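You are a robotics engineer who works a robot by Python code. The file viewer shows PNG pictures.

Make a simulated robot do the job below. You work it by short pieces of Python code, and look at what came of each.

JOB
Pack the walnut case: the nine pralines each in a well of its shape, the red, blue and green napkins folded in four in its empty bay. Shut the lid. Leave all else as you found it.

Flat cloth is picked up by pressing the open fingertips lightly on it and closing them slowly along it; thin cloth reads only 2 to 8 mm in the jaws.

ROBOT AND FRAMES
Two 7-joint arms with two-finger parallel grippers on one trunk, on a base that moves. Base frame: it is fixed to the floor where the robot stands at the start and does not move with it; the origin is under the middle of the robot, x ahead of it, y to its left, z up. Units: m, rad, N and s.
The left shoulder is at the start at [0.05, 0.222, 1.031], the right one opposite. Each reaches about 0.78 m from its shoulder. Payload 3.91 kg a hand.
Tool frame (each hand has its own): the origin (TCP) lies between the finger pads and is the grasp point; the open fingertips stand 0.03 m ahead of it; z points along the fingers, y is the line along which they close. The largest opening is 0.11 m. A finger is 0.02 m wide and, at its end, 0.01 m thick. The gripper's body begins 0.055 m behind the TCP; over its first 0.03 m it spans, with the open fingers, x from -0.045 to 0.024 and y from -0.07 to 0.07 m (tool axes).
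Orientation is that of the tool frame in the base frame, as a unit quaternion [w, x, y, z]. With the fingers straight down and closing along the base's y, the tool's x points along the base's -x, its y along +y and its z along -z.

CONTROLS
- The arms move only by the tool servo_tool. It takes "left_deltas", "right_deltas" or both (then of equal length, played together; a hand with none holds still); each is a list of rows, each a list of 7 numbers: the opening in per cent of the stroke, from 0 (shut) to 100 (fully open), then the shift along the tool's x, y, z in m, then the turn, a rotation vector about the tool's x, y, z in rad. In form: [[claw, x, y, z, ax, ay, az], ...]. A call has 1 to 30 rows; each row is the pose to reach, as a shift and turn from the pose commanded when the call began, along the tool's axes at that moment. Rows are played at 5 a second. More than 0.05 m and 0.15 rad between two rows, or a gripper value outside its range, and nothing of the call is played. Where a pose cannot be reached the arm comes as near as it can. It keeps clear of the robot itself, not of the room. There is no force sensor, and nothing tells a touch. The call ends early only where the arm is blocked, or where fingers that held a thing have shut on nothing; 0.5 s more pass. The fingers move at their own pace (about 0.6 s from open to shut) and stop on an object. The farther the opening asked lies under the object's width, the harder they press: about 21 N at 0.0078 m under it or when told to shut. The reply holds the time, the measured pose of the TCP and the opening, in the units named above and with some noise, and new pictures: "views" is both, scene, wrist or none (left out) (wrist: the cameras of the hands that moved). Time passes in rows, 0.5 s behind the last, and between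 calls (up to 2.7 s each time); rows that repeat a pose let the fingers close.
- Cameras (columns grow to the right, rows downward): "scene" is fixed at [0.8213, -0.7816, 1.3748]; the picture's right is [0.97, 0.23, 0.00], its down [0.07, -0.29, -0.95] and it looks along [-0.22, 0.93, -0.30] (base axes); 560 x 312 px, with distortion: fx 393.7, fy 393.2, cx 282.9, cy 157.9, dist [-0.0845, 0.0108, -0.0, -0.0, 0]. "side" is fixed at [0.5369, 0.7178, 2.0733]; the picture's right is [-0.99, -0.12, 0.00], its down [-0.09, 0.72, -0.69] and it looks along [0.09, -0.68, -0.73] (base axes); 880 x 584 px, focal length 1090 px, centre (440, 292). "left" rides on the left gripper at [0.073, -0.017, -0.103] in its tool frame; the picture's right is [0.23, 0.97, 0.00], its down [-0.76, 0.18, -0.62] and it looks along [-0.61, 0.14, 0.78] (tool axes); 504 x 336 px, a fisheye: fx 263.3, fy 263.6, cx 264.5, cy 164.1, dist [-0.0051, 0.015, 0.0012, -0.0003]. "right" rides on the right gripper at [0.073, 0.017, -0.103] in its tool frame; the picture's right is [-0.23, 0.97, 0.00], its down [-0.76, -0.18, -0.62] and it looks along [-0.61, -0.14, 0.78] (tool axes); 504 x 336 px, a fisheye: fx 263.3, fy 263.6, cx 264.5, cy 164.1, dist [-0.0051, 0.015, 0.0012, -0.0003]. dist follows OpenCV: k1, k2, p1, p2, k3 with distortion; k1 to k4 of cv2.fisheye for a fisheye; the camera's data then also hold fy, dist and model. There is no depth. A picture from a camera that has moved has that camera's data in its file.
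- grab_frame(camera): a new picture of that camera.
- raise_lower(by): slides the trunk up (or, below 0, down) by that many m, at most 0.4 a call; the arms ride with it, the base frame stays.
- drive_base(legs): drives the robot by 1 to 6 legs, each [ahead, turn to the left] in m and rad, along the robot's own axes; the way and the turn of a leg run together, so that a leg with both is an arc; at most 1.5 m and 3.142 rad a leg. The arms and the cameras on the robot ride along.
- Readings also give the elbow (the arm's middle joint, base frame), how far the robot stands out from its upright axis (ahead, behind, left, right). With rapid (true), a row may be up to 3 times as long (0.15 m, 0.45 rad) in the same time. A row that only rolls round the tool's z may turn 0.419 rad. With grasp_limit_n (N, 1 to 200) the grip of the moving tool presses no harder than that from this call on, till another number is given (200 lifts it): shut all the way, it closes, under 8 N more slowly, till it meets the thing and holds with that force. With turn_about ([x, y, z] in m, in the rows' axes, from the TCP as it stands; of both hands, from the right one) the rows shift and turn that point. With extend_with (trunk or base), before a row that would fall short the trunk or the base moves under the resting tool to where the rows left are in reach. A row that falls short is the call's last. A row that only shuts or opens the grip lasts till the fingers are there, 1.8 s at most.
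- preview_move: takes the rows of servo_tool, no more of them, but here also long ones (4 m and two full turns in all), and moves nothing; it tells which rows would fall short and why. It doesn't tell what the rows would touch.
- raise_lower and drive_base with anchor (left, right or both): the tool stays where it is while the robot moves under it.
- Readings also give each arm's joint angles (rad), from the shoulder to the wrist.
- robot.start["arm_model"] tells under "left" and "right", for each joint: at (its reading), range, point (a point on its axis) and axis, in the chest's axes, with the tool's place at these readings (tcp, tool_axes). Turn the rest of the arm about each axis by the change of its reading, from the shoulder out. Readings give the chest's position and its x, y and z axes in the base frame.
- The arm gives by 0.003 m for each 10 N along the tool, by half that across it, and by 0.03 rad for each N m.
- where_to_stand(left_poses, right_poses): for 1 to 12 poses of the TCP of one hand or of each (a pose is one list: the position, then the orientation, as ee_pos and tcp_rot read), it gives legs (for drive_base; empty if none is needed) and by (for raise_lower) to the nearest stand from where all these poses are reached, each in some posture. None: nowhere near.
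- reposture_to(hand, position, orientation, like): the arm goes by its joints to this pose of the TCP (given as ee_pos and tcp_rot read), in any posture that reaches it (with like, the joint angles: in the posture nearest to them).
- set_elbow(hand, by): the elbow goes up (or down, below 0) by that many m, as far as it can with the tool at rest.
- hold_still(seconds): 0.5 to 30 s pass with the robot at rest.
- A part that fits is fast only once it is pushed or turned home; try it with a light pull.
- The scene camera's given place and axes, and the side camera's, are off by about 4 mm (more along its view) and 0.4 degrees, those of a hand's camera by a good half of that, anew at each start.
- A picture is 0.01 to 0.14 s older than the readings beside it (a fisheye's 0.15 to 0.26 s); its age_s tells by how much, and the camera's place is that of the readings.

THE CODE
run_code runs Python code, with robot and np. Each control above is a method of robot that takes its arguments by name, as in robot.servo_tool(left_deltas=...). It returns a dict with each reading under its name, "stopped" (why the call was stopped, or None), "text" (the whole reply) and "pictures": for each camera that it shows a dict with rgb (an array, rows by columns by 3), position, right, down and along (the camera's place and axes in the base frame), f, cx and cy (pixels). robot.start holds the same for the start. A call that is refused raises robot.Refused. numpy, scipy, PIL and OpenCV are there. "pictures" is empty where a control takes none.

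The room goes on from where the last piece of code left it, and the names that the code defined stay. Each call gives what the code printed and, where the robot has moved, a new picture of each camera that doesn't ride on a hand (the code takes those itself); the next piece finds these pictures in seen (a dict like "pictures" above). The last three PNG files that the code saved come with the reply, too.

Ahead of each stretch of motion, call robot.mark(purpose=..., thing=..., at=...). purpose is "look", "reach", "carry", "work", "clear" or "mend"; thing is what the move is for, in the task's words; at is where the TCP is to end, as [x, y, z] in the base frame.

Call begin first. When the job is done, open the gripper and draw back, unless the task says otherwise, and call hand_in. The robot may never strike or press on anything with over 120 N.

Request:
begin()

```text
The code runs in /workdir/runs/start0.
time_s: 0.0
left_ee_pos: [0.4536, 0.1044, 1.1966]
left_tcp_rot: [0.0, 0.0, 1.0, 0.0]
left_opening: 0.11
left_joint angles: [2.588, 0.079, -2.353, 0.846, -0.459, 1.897, -2.613]
left_elbow: [0.218, 0.231, 1.277]
right_ee_pos: [0.3526, -0.1962, 1.2543]
right_tcp_rot: [0.0, 0.0, 1.0, 0.0]
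right_opening: 0.11
right_joint angles: [2.92, 0.349, -2.405, 1.155, -0.452, 2.011, -2.635]
right_elbow: [0.127, -0.311, 1.305]
trunk travel left (down, up): [-0.273, 0.209]
robot x, y, heading: [-0.0004, 0.0018, -0.003]
stands out: [0.5, 0.29, 0.3, 0.38]
chest position: [-0.0, -0.0, 1.0314]
chest axes: [[1.0, 0.0, 0.0], [0.0, 1.0, 0.0], [0.0, 0.0, 1.0]]
at 0 s; pictures: scene, side
```

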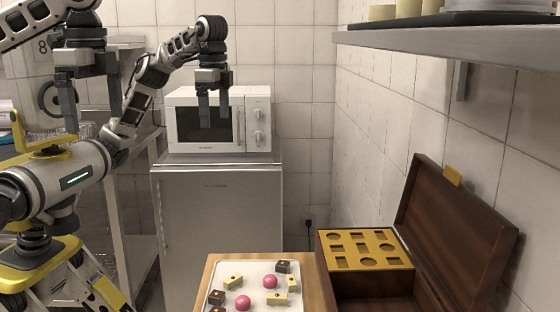

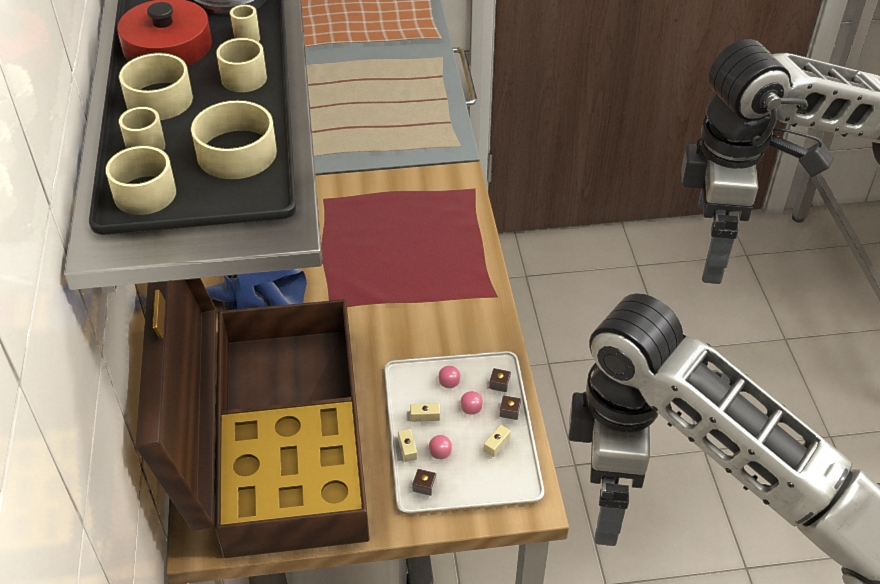

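```python
import json, os
from PIL import Image
print(robot.start.keys())
for k,v in robot.start.items():
    if k not in ('pictures','text'): print(k, v)
for c,p in robot.start['pictures'].items():
    print(c, {k:v for k,v in p.items() if k!='rgb'}, p['rgb'].shape)
def sv(rgb,name,s=2,box=None):
    im=Image.fromarray(rgb)
    if box: im=im.crop(box)
    im=im.resize((int(im.width*s),int(im.height*s)),Image.LANCZOS); im.save(name)
L=robot.grab_frame(camera='left'); R=robot.grab_frame(camera='right')
print(L['text'])
sv(L['pictures']['left']['rgb'],'l.png'); sv(R['pictures']['right']['rgb'],'r.png')
sv(robot.start['pictures']['scene']['rgb'],'s.png',2.5)
print(os.listdir('.'))
```

```text
dict_keys(['stopped', 'text', 'time_s', 'left_ee_pos', 'left_tcp_rot', 'left_opening', 'left_joint angles', 'left_elbow', 'right_ee_pos', 'right_tcp_rot', 'right_opening', 'right_joint angles', 'right_elbow', 'trunk travel left (down, up)', 'robot x, y, heading', 'stands out', 'chest position', 'chest axes', 'pictures', 'arm_model'])
stopped None
time_s 0.0
left_ee_pos [0.4536, 0.1044, 1.1966]
left_tcp_rot [0.0, 0.0, 1.0, 0.0]
left_opening 0.11
left_joint angles [2.588, 0.079, -2.353, 0.846, -0.459, 1.897, -2.613]
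left_elbow [0.218, 0.231, 1.277]
right_ee_pos [0.3526, -0.1962, 1.2543]
right_tcp_rot [0.0, 0.0, 1.0, 0.0]
right_opening 0.11
right_joint angles [2.92, 0.349, -2.405, 1.155, -0.452, 2.011, -2.635]
right_elbow [0.127, -0.311, 1.305]
trunk travel left (down, up) [-0.273, 0.209]
robot x, y, heading [-0.0004, 0.0018, -0.003]
stands out [0.5, 0.29, 0.3, 0.38]
chest position [-0.0, -0.0, 1.0314]
chest axes [[1.0, 0.0, 0.0], [0.0, 1.0, 0.0], [0.0, 0.0, 1.0]]
arm_model {'left': {'at': [2.5885, 0.07837, -2.35323, 0.84648, -0.45867, 1.89647, -2.61328], 'range': [[-1.15192, 2.96706], [-0.40143, 2.56563], [-2.56563, 2.56563], [0.03491, 2.51327], [-2.86234, 2.86234], [-2.00713, 2.00713], [-3.00197, 3.00197]], 'point': [[0.05, 0.1578, 0.0], [0.05, 0.2222, 0.0], [0.0968, 0.2292, 0.0757], [0.2184, 0.2314, 0.246], [0.2933, 0.1979, 0.2925], [0.4535, 0.1044, 0.3552], [0.4536, 0.1044, 0.3002]], 'axis': [[0.0, -1.0, 0.0], [-0.8509, 0.0, 0.5253], [-0.5236, -0.0783, -0.8483], [0.5745, 0.7029, -0.4195], [-0.8181, 0.4776, -0.3202], [0.5042, 0.8636, 0.0], [-0.0002, 0.0002, 1.0]], 'slides': [False, False, False, False, False, False, False], 'tcp': [0.4536, 0.1044, 0.1652], 'tool_axes': [[-1.0, 0.0001, -0.0002], [0.0001, 1.0, -0.0002], [0.0002, -0.0002, -1.0]]}, 'right': {'at': [2.91959, 0.34889, -2.40576, 1.15523, -0.45152, 2.00975, -2.63492], 'range': [[-1.15192, 2.96706], [-0.40143, 2.56563], [-2.56563, 2.56563], [0.03491, 2.51327], [-2.86234, 2.86234], [-2.00713, 2.00713], [-3.00197, 3.00197]], 'point': [[0.05, -0.1578, 0.0], [0.05, -0.2222, 0.0], [0.0685, -0.2528, 0.0818], [0.127, -0.3114, 0.274], [0.1975, -0.2822, 0.3295], [0.3525, -0.1963, 0.4129], [0.3525, -0.1962, 0.3579]], 'axis': [[0.0, -1.0, 0.0], [0.9755, 0.0, -0.2201], [0.2069, -0.3419, 0.9167], [-0.599, 0.6966, 0.395], [0.7913, 0.4391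, 0.4255], [-0.4853, 0.8744, 0.0001], [0.0004, 0.0003, -1.0]], 'slides': [False, False, False, False, False, False, False], 'tcp': [0.3525, -0.1962, 0.2229], 'tool_axes': [[-1.0, -0.0001, -0.0004], [-0.0001, 1.0, 0.0003], [0.0004, 0.0003, -1.0]]}}
scene {'position': array([ 0.8213, -0.7816,  1.3748]), 'right': array([0.9737, 0.2278, 0.    ]), 'down': array([ 0.069 , -0.2948, -0.9531]), 'along': array([-0.2171,  0.928 , -0.3027]), 'f': 393.7, 'cx': 282.9, 'cy': 157.9, 'fy': 393.2, 'dist': array([-0.0845,  0.0108, -0.    , -0.    ,  0.    ]), 'model': 'radial', 'age_s': 0.1} (312, 560, 3)
right {'position': array([ 0.2786, -0.1788,  1.3566]), 'right': array([ 2.260e-01,  9.742e-01, -4.000e-04]), 'down': array([ 0.762 , -0.1766,  0.6231]), 'along': array([ 0.6068, -0.1411, -0.7822]), 'f': 263.3, 'cx': 264.5, 'cy': 164.1, 'fy': 263.6, 'dist': array([-0.0051,  0.015 ,  0.0012, -0.0003]), 'model': 'fisheye', 'age_s': 0.164} (336, 504, 3)
left {'position': array([0.3808, 0.0862, 1.299 ]), 'right': array([-2.284e-01,  9.736e-01, -6.000e-04]), 'down': array([0.7618, 0.1791, 0.6227]), 'along': array([ 0.6063,  0.1416, -0.7825]), 'f': 263.3, 'cx': 264.5, 'cy': 164.1, 'fy': 263.6, 'dist': array([-0.0051,  0.015 ,  0.0012, -0.0003]), 'model': 'fisheye', 'age_s': 0.196} (336, 504, 3)
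side {'position': array([0.5369, 0.7178, 2.0733]), 'right': array([-0.9922, -0.125 ,  0.    ]), 'down': array([-0.091 ,  0.7221, -0.6858]), 'along': array([ 0.0857, -0.6804, -0.7278]), 'f': 1089.8, 'cx': 440.0, 'cy': 292.0, 'age_s': 0.052} (584, 880, 3)
taken
['now.json', '.link', 'r.png', '.new', '.mark', 's.png', '.shown', 'l.png', 'printed.txt', 'pics']
at 0 s; pictures: l.png, r.png, s.png
```

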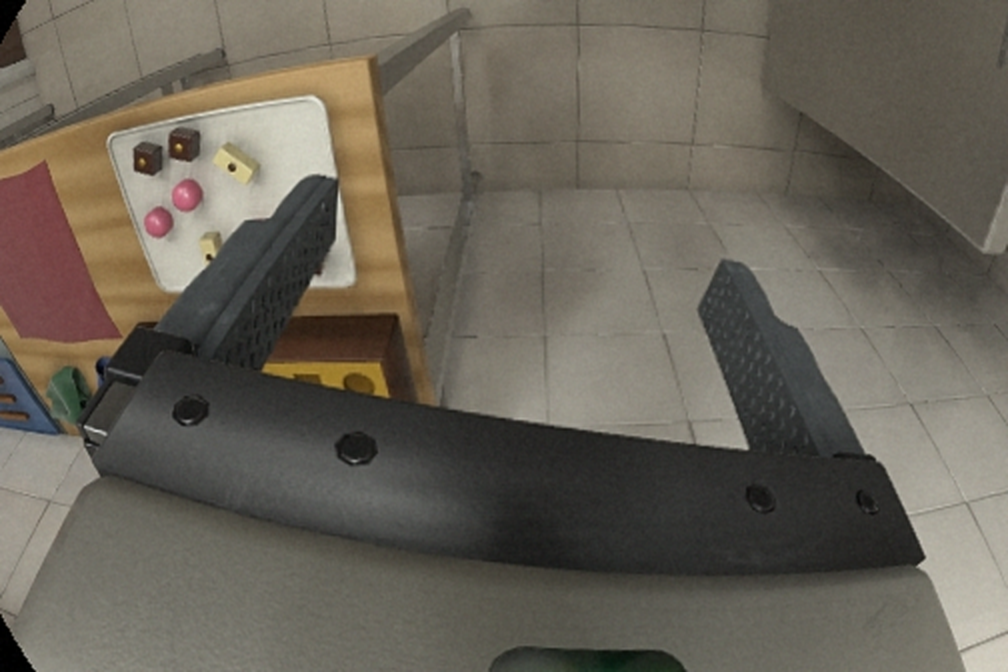

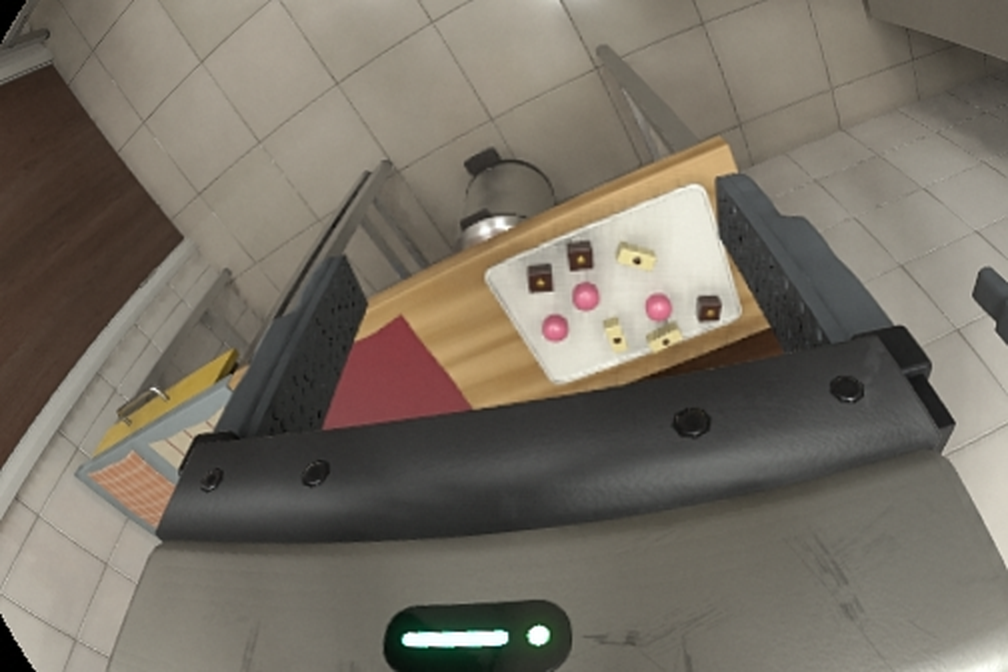

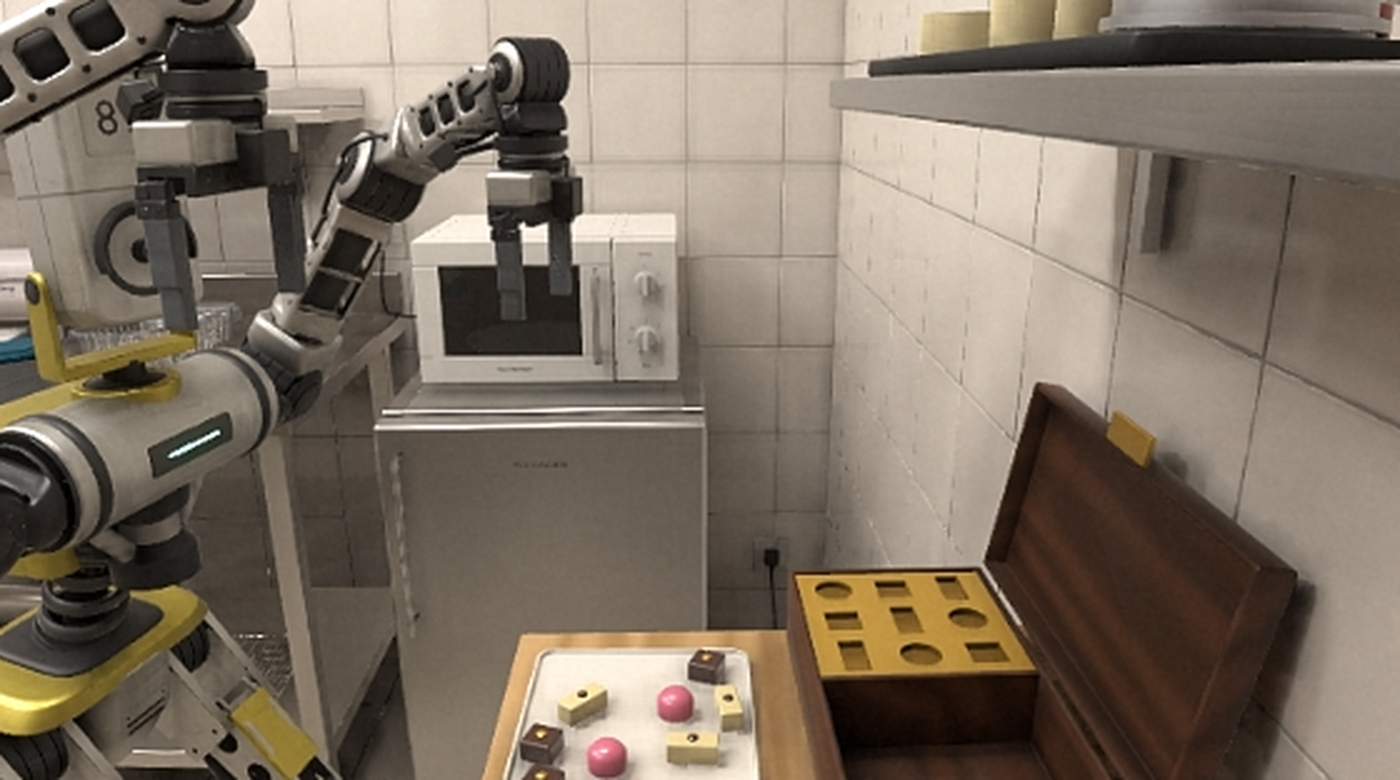

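```python
import cv2
from scipy.spatial.transform import Rotation as Rot
from scipy.optimize import least_squares
from PIL import ImageDraw
def camR(p): return np.array([p['right'],p['down'],p['along']],float)
def Kof(p): return np.array([[p['f'],0,p['cx']],[0,p.get('fy',p['f']),p['cy']],[0,0,1.]])
def proj(p,P):
    P=np.atleast_2d(np.array(P,float)); Q=(P-p['position'])@camR(p).T
    m=p.get('model')
    if m=='fisheye':
        r=np.hypot(Q[:,0],Q[:,1]); th=np.arctan2(r,Q[:,2]); k=p['dist']
        td=th*(1+k[0]*th**2+k[1]*th**4+k[2]*th**6+k[3]*th**8)
        x=Q[:,0]/np.maximum(r,1e-9)*td; y=Q[:,1]/np.maximum(r,1e-9)*td
    else:
        x=Q[:,0]/Q[:,2]; y=Q[:,1]/Q[:,2]
        if m=='radial':
            k=p['dist']; r2=x*x+y*y; s=1+k[0]*r2+k[1]*r2*r2; x=x*s;y=y*s
    return np.c_[x*p['f']+p['cx'], y*p.get('fy',p['f'])+p['cy']]
def ray(p,uv):
    uv=np.atleast_2d(np.array(uv,float)); x=(uv[:,0]-p['cx'])/p['f']; y=(uv[:,1]-p['cy'])/p.get('fy',p['f'])
    m=p.get('model')
    if m=='fisheye':
        td=np.hypot(x,y); th=td.copy(); k=p['dist']
        for _ in range(20): th=td/(1+k[0]*th**2+k[1]*th**4+k[2]*th**6+k[3]*th**8)
        d=np.c_[x/np.maximum(td,1e-9)*np.sin(th),y/np.maximum(td,1e-9)*np.sin(th),np.cos(th)]
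    else:
        if m=='radial':
            k=p['dist']; x0,y0=x.copy(),y.copy()
            for _ in range(20):
                r2=x*x+y*y; s=1+k[0]*r2+k[1]*r2*r2; x=x0/s;y=y0/s
        d=np.c_[x,y,np.ones_like(x)]
    d=d@camR(p); return d/np.linalg.norm(d,axis=1,keepdims=True)
def onz(p,uv,z):
    d=ray(p,uv); t=(z-p['position'][2])/d[:,2]; return p['position']+d*t[:,None]
def tri(obs):
    A=np.zeros((3,3));b=np.zeros(3)
    for p,uv in obs:
        d=ray(p,uv)[0]; M=np.eye(3)-np.outer(d,d); A+=M; b+=M@p['position']
    X=np.linalg.solve(A,b); return X,[np.round(proj(p,X)[0]-uv,1) for p,uv in obs]
def zoom(p,box,s,name,step=10,pts=None):
    rgb=p['rgb'] if isinstance(p,dict) else p
    im=Image.fromarray(rgb).crop(box); im=im.resize((int(im.width*s),int(im.height*s)),Image.BICUBIC)
    d=ImageDraw.Draw(im)
    for u in range((box[0]//step+1)*step,box[2],step):
        X=(u-box[0]+.5)*s; d.line([X,0,X,6],fill=(0,255,255)); 
        if u%(2*step)==0: d.text((X-8,8),str(u),fill=(0,255,255))
    for v in range((box[1]//step+1)*step,box[3],step):
        Y=(v-box[1]+.5)*s; d.line([0,Y,6,Y],fill=(0,255,255))
        if v%(2*step)==0: d.text((8,Y-5),str(v),fill=(0,255,255))
    if pts is not None:
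        for u,v in pts:
            X=(u-box[0]+.5)*s;Y=(v-box[1]+.5)*s; d.line([X-4,Y,X+4,Y],fill=(0,255,0)); d.line([X,Y-4,X,Y+4],fill=(0,255,0))
    im.save(name)
def avg(cam,n=6):
    ps=[robot.grab_frame(camera=cam)['pictures'][cam] for _ in range(n)]
    p=dict(ps[-1]); p['rgb']=np.mean([q['rgb'].astype(float) for q in ps],0).round().astype(np.uint8)
    for k in ('position','right','down','along'): p[k]=np.mean([q[k] for q in ps],0)
    return p
S0=avg('side'); C0=avg('scene'); L0=avg('left'); R0=avg('right')
zoom(S0,(130,270,380,570),4,'a.png'); zoom(S0,(370,340,570,550),5,'b.png'); zoom(C0,(190,140,540,312),4,'c.png')
print(robot.hold_still.__doc__)
```

```text
None
at 0 s; pictures: a.png, b.png, c.png
```

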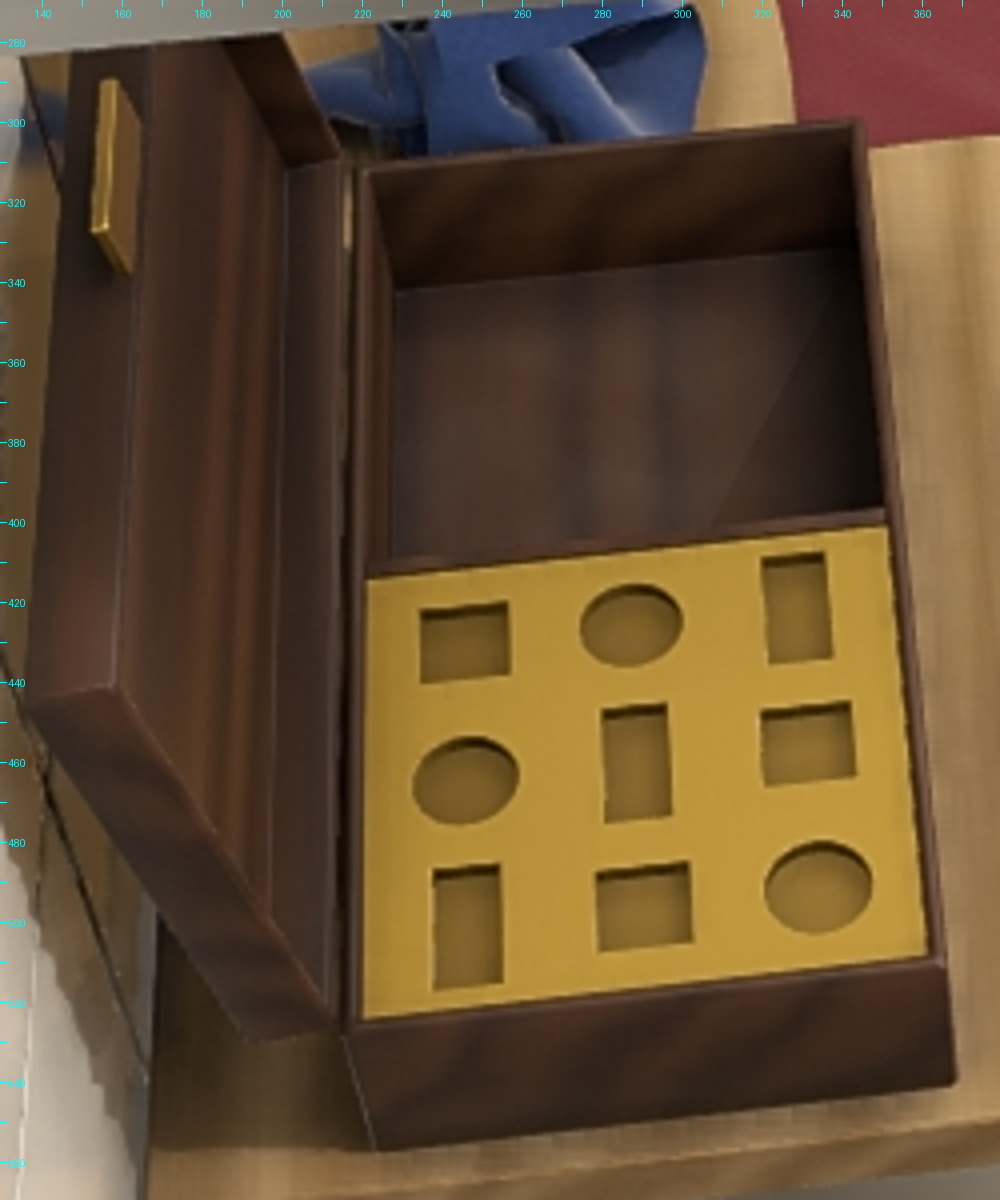

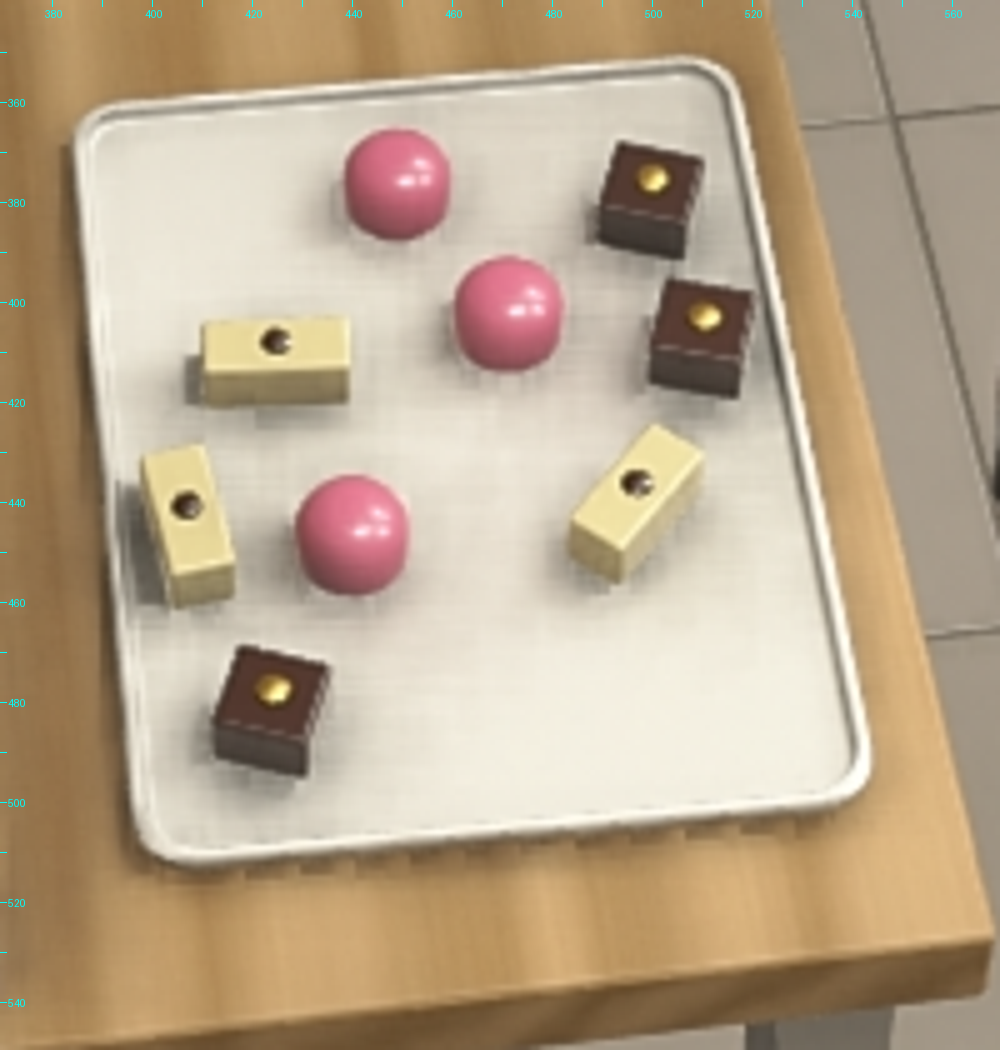

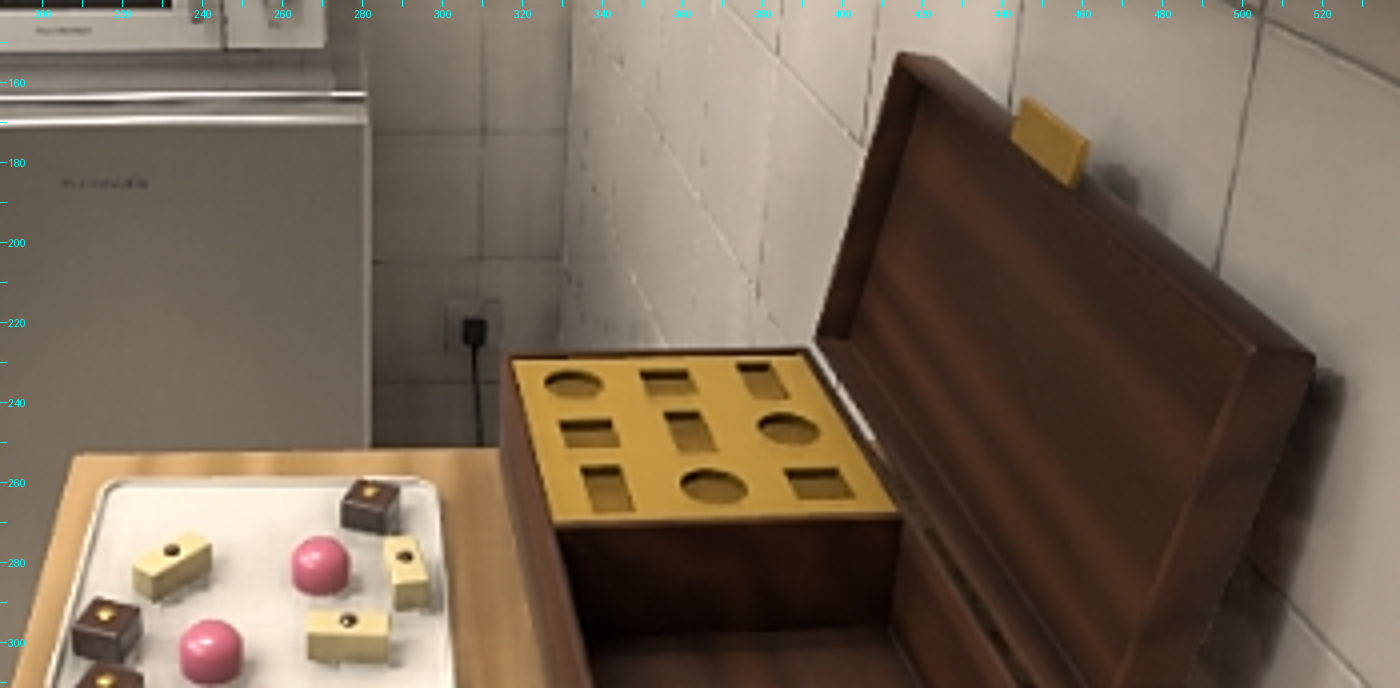

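```python
zoom(L0,(0,20,230,230),5,'a.png'); zoom(R0,(150,60,400,220),5,'b.png'); zoom(S0,(180,0,520,320),3,'c.png',step=20)
def zp(box,s,X,Y): return (box[0]+X/s-.5, box[1]+Y/s-.5)
sa=lambda X,Y: zp((130,270),4,X,Y); sb=lambda X,Y: zp((370,340),5,X,Y); sc=lambda X,Y: zp((190,140),4,X,Y)
pairs={
'sqfar_dot':(sb(273,689),sc(370,491)),
'bar_a':(sb(637,483),sc(172,550)),
'bar_b':(sb(186,505),sc(405,556)),
'bar_c':(sb(276,342),sc(348,620)),
'sq2':(sb(704,316),sc(107,614)),
'sq3':(sb(652,178),sc(104,682)),
'ballA':(sb(352,535),sc(321,565)),
'tablecorner':(sb(992,936),sc(75,455)),
'insertFL':(sa(927,954),sc(512,360)),
'insertBL':(sa(362,1019),sc(803,355)),
'insertFR':(sa(886,526),sc(556,520)),
'insertBR':(sa(366,580),sc(897,513)),
'wellround1':(sa(818,887),sc(573,385)),
'wellround2':(sa(465,780),sc(788,429)),
'wellround3':(sa(631,625),sc(713,486)),
'lidL_in':(sa(117,686),sc(900,53)),
'lidL_out':(sa(22,706),sc(936,58)),
'tabL':(sa(97,232),sc(1026,99)),
'tabR':(sa(106,81),sc(1086,143)),
}
for k,(a,b) in pairs.items():
    X,e=tri([(S0,a),(C0,b)]); print(k,X.round(4),e)
```

```text
sqfar_dot [ 0.6522 -0.0559  0.8987] [array([ 2.1, -0.2]), array([1.2, 0. ])]
bar_a [ 0.5658 -0.1325  0.8979] [array([ 2. , -0.4]), array([1.3, 0.2])]
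bar_b [ 0.683  -0.1099  0.8982] [array([ 1.7, -0.1]), array([1.1, 0. ])]
bar_c [ 0.6669 -0.1665  0.8975] [array([ 1.6, -0.1]), array([1.1, 0.1])]
sq2 [ 0.553  -0.19    0.8977] [array([ 1.7, -0.4]), array([1.2, 0.2])]
sq3 [ 0.5708 -0.2365  0.8972] [array([ 2. , -0.5]), array([1.5, 0.2])]
ballA [ 0.6394 -0.1133  0.888 ] [array([ 1.8, -0.2]), array([1.1, 0.1])]
tablecorner [ 0.4644 -0.0228  0.8743] [array([ 2.9, -0.8]), array([1.6, 0.3])]
insertFL [0.7166 0.0268 0.9441] [array([2.1, 0. ]), array([ 1.1, -0. ])]
insertBL [0.8801 0.0701 0.9438] [array([1.1, 0.2]), array([ 0.6, -0.1])]
insertFR [ 0.7595 -0.1301  0.9442] [array([0.7, 0. ]), array([ 0.5, -0. ])]
insertBR [ 0.9214 -0.0879  0.9435] [array([0.9, 0.2]), array([ 0.7, -0.1])]
wellround1 [0.7539 0.0072 0.943 ] [array([2. , 0.1]), array([ 1.1, -0.1])]
wellround2 [ 0.8706 -0.0168  0.9433] [array([1.3, 0.2]), array([ 0.7, -0.1])]
wellround3 [ 0.8328 -0.0815  0.9431] [array([1.1, 0.2]), array([ 0.7, -0.1])]
lidL_in [0.9164 0.0843 1.1259] [array([0.2, 0.1]), array([ 0.1, -0. ])]
lidL_out [0.9386 0.0921 1.1228] [array([1.9, 0.7]), array([ 1. , -0.3])]
tabL [ 0.9602 -0.0524  1.1472] [array([0.4, 0.2]), array([ 0.3, -0.1])]
tabR [ 0.9758 -0.1099  1.1473] [array([0.1, 0.1]), array([ 0.1, -0. ])]
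at 0 s; pictures: a.png, b.png, c.png
```

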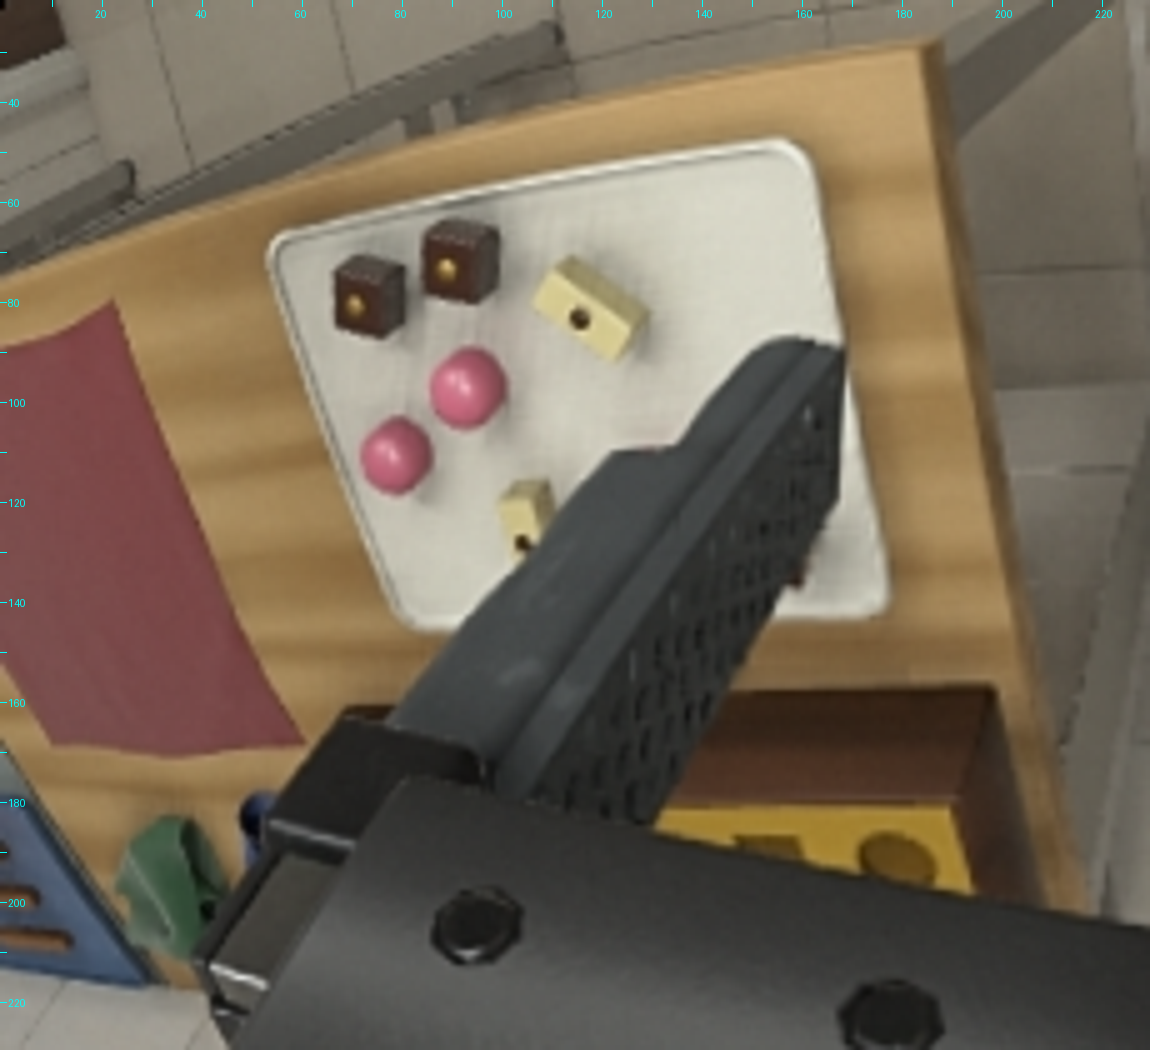

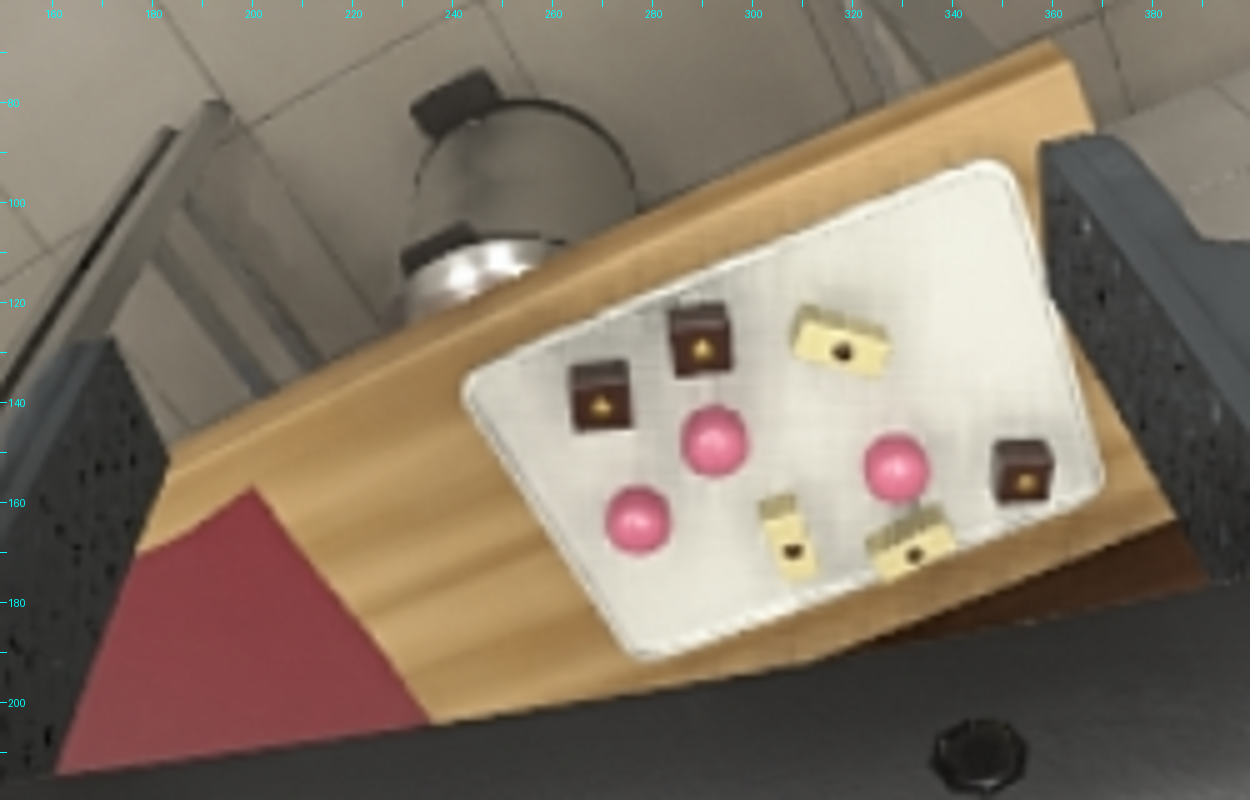

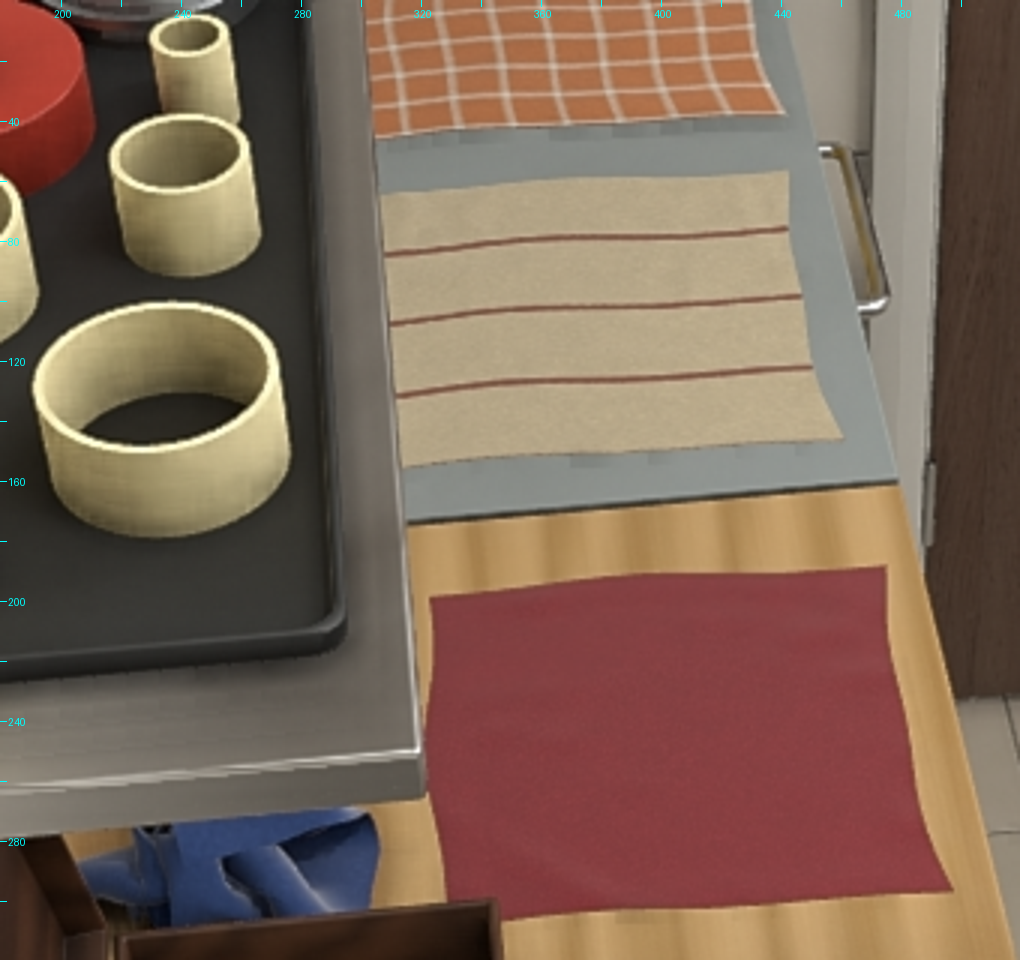

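```python
la=lambda X,Y: zp((0,20),5,X,Y); ra=lambda X,Y: zp((150,60),5,X,Y); s3=lambda X,Y: zp((180,0),3,X,Y)
OBS={k:{'S':a,'C':b} for k,(a,b) in pairs.items() if k not in('lidL_out',)}
OBS['sqfar_dot']['R']=ra(1025,481)
OBS['bar_a'].update(R=ra(843,351),L=la(580,318))
OBS['bar_b'].update(R=ra(914,554))
OBS['bar_c'].update(R=ra(793,551),L=la(522,542))
OBS['sq2'].update(R=ra(702,348),L=la(447,268))
OBS['sq3'].update(R=ra(601,405),L=la(355,304))
OBS['ballA'].update(R=ra(897,468))
OBS['ballB']={'S':sb(508,314),'R':ra(715,441),'L':la(468,388),'C':sc(211,649)}
OBS['ballC']={'S':sb(398,184),'R':ra(638,520),'L':la(396,455)}
OBS['tablecorner'].update(R=ra(1070,60),L=la(922,52))
OBS['wellround1'].update(L=la(897,858))
OBS['insertFL'].update(L=la(949,809))
OBS['redFL']={'S':s3(953,890),'R':ra(252,485),'L':la(113,298)}
def adj(p,v):
    q=dict(p); Rm=Rot.from_rotvec(v[3:6]).as_matrix()
    q['position']=p['position']+v[:3]
    for k in ('right','down','along'): q[k]=Rm@p[k]
    return q
cams0={'S':S0,'C':C0,'L':L0,'R':R0}; cn=list(cams0); names=list(OBS)
X0=np.array([tri([(cams0[c],uv) for c,uv in OBS[n].items()])[0] for n in names])
def res(v):
    cs={c:adj(cams0[c],v[6*i:6*i+6]) for i,c in enumerate(cn)}; X=v[24:].reshape(-1,3); r=[]
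    for n,P in zip(names,X):
        for c,uv in OBS[n].items(): r+=list((proj(cs[c],P)[0]-uv)/(0.6 if n.startswith(('ball','table','tab','lid')) else 0.3))
    for i,c in enumerate(cn):
        k=1 if c in 'SC' else .55
        r+=list(v[6*i:6*i+3]/(0.003*k))+list(v[6*i+3:6*i+6]/(0.005*k))
    return np.array(r)
sol=least_squares(res,np.r_[np.zeros(24),X0.ravel()]); v=sol.x
print(v[:24].reshape(4,6).round(4), np.abs(sol.fun).max())
cs={c:adj(cams0[c],v[6*i:6*i+6]) for i,c in enumerate(cn)}
PT={n:P for n,P in zip(names,v[24:].reshape(-1,3))}
for n in names: print(n,PT[n].round(4))
S=cs['S']
zt=0.873
print('table', onz(S,[sb(992,936),s3(897,486),s3(410,523),sa(150,1145)],zt).round(3))
print('red', onz(S,[s3(953,890),s3(886,567),s3(430,598),s3(447,905)],zt).round(3))
print('beige', onz(S,[s3(843,438),s3(788,171)],zt).round(3))
print('blue', onz(S,[s3(375,815),s3(372,900),s3(75,870)],zt+.01).round(3))
print('green', onz(cs['L'],[la(170,815),la(118,890),la(185,960),la(220,890)],zt+.01).round(3))
print('bluetray', onz(cs['L'],[la(0,780),la(150,985)],zt+.01).round(3))
print('case top', onz(S,[sa(945,965),sa(863,119),sa(358,170),sa(343,1033)],0.948).round(3))
print('case bottom', onz(S,[sa(957,1083),sa(377,1151)],zt).round(3))
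print('shelf corner',tri([(S,s3(419,751)),(cs['C'],(831/2.5-.5,82/2.5-.5))]),tri([(S,s3(424,797)),(cs['C'],(831/2.5-.5,107/2.5-.5))]))
```

```text
[[ 0.0008 -0.0006  0.0014 -0.0024 -0.0003  0.0013]
 [ 0.0004  0.0024 -0.0009  0.0002 -0.0025 -0.0055]
 [-0.0005  0.0005 -0.0015  0.0001  0.0008  0.0006]
 [ 0.0001 -0.001   0.0014 -0.0002 -0.001  -0.0004]] 1.942439126790229
sqfar_dot [ 0.6568 -0.0592  0.9012]
bar_a [ 0.5707 -0.1352  0.9013]
bar_b [ 0.6874 -0.1133  0.9012]
bar_c [ 0.6713 -0.1696  0.9011]
sq2 [ 0.5576 -0.1923  0.9012]
sq3 [ 0.5756 -0.2385  0.9011]
ballA [ 0.6439 -0.1163  0.891 ]
tablecorner [ 0.47   -0.0247  0.8772]
insertFL [0.7213 0.0239 0.9471]
insertBL [0.8839 0.0663 0.9457]
insertFR [ 0.7632 -0.1335  0.947 ]
insertBR [ 0.925  -0.0915  0.9461]
wellround1 [0.7582 0.0035 0.9446]
wellround2 [ 0.8745 -0.0205  0.9456]
wellround3 [ 0.8366 -0.0851  0.9457]
lidL_in [0.9199 0.0801 1.1265]
tabL [ 0.9637 -0.0566  1.1485]
tabR [ 0.979  -0.114   1.1488]
ballB [ 0.6108 -0.1942  0.8916]
ballC [ 0.6463 -0.236   0.891 ]
redFL [ 0.5942 -0.4069  0.8801]
table [[ 0.47  -0.028  0.873]
 [ 0.655 -0.725  0.873]
 [ 0.924 -0.658  0.873]
 [ 0.959  0.076  0.873]]
red [[ 0.594 -0.414  0.873]
 [ 0.654 -0.655  0.873]
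 [ 0.9   -0.597  0.873]
 [ 0.846 -0.371  0.873]]
beige [[ 0.69  -0.764  0.873]
 [ 0.755 -1.026  0.873]]
blue [[ 0.892 -0.42   0.883]
 [ 0.881 -0.361  0.883]
 [ 1.033 -0.362  0.883]]
green [[ 0.926 -0.488  0.883]
 [ 1.023 -0.587  0.883]
 [ 1.081 -0.549  0.883]
 [ 0.985 -0.471  0.883]]
bluetray [[ 0.945 -0.668  0.883]
 [ 1.132 -0.612  0.883]]
case top [[ 0.715  0.028  0.948]
 [ 0.804 -0.31   0.948]
 [ 0.974 -0.264  0.948]
 [ 0.887  0.073  0.948]]
case bottom [[0.716 0.023 0.873]
 [0.889 0.069 0.873]]
shelf corner (array([0.73709115, 0.02365897, 1.37756028]), [array([0.3, 0. ]), array([ 0.1, -0.1])]) (array([0.73731049, 0.02433918, 1.35840443]), [array([-0.1, -0. ]), array([-0.1, -0. ])])
at 0 s; pictures: none, as the robot has not moved
```

```python
TH=np.radians(14.75); O=np.array([0.470,-0.0247,0]); RT=Rot.from_euler('z',TH).as_matrix()
def T2B(p): return O+np.array(p,float)@RT.T
def B2T(P): return (np.array(P,float)-O)@RT
RD=np.diag([-1.,1,-1])
def ori(yaw=0,tilt=0,tdir=0):
    # table frame: fingers down, closing along v, turned by yaw; then fingers tipped by tilt toward heading tdir (deg)
    ax=np.array([np.sin(np.radians(tdir)),-np.cos(np.radians(tdir)),0])
    return RT@Rot.from_rotvec(ax*np.radians(tilt)).as_matrix()@Rot.from_euler('z',yaw,degrees=True).as_matrix()@RD
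def q_of(Rm): x,y,z,w=Rot.from_matrix(Rm).as_quat(); return [w,x,y,z]
def R_of(q): return Rot.from_quat([q[1],q[2],q[3],q[0]]).as_matrix()
def pose(p,Rm): return [float(a) for a in list(T2B(p))+q_of(Rm)]
for n in names: print(n,B2T(PT[n]).round(4))
for t in (0,15,30):
    r=robot.where_to_stand(left_poses=[pose([.395,-.05,.98],ori(0,t)),pose([.395,-.155,.98],ori(0,t)),pose([.05,-.23,.92],ori(0,t)),pose([.04,-.42,.91],ori(0,t))],right_poses=[pose([.04,-.65,.91],ori(0,t)),pose([.27,-.65,.91],ori(0,t))])
    print(t,r['text'])
r=robot.where_to_stand(left_poses=[pose([.48,-.3,.98],ori(0,0))]); print(r['text'])
zoom(R0,(0,0,504,230),2.6,'a.png',step=20); zoom(C0,(0,90,200,312),4,'b.png'); zoom(L0,(0,0,300,230),4,'c.png')
```

```text
sqfar_dot [ 0.1718 -0.0809  0.9012]
bar_a [ 0.0692 -0.1325  0.9013]
bar_b [ 0.1877 -0.141   0.9012]
bar_c [ 0.1578 -0.1914  0.9011]
sq2 [ 0.0421 -0.1844  0.9012]
sq3 [ 0.0477 -0.2337  0.9011]
ballA [ 0.1448 -0.1329  0.891 ]
tablecorner [0.     0.     0.8772]
insertFL [ 0.2554 -0.0169  0.9471]
insertBL [ 0.4235 -0.0174  0.9457]
insertFR [ 0.2559 -0.1799  0.947 ]
insertBR [ 0.423  -0.1804  0.9461]
wellround1 [ 0.2859 -0.0461  0.9446]
wellround2 [ 0.3922 -0.0989  0.9456]
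wellround3 [ 0.3392 -0.1517  0.9457]
lidL_in [ 0.4618 -0.0132  1.1265]
tabL [ 0.4693 -0.1566  1.1485]
tabR [ 0.4695 -0.216   1.1488]
ballB [ 0.093  -0.1997  0.8916]
ballC [ 0.1167 -0.2492  0.891 ]
redFL [ 0.0228 -0.4012  0.8801]
0 legs: [[0.0, -0.785], [0.5303, 0.0], [0.0, 1.047]]
by: 0.2
15 legs: [[0.0, -0.785], [0.5303, 0.0], [0.0, 0.785]]
by: -0.1
30 legs: [[0.0, -0.895], [0.4802, 0.0], [0.0, 0.895]]
by: 0.2
legs: [[0.0, -0.876], [0.5858, 0.0], [0.0, -0.171]]
by: 0.1
at 0 s; pictures: scene, side, a.png, b.png, c.png
```

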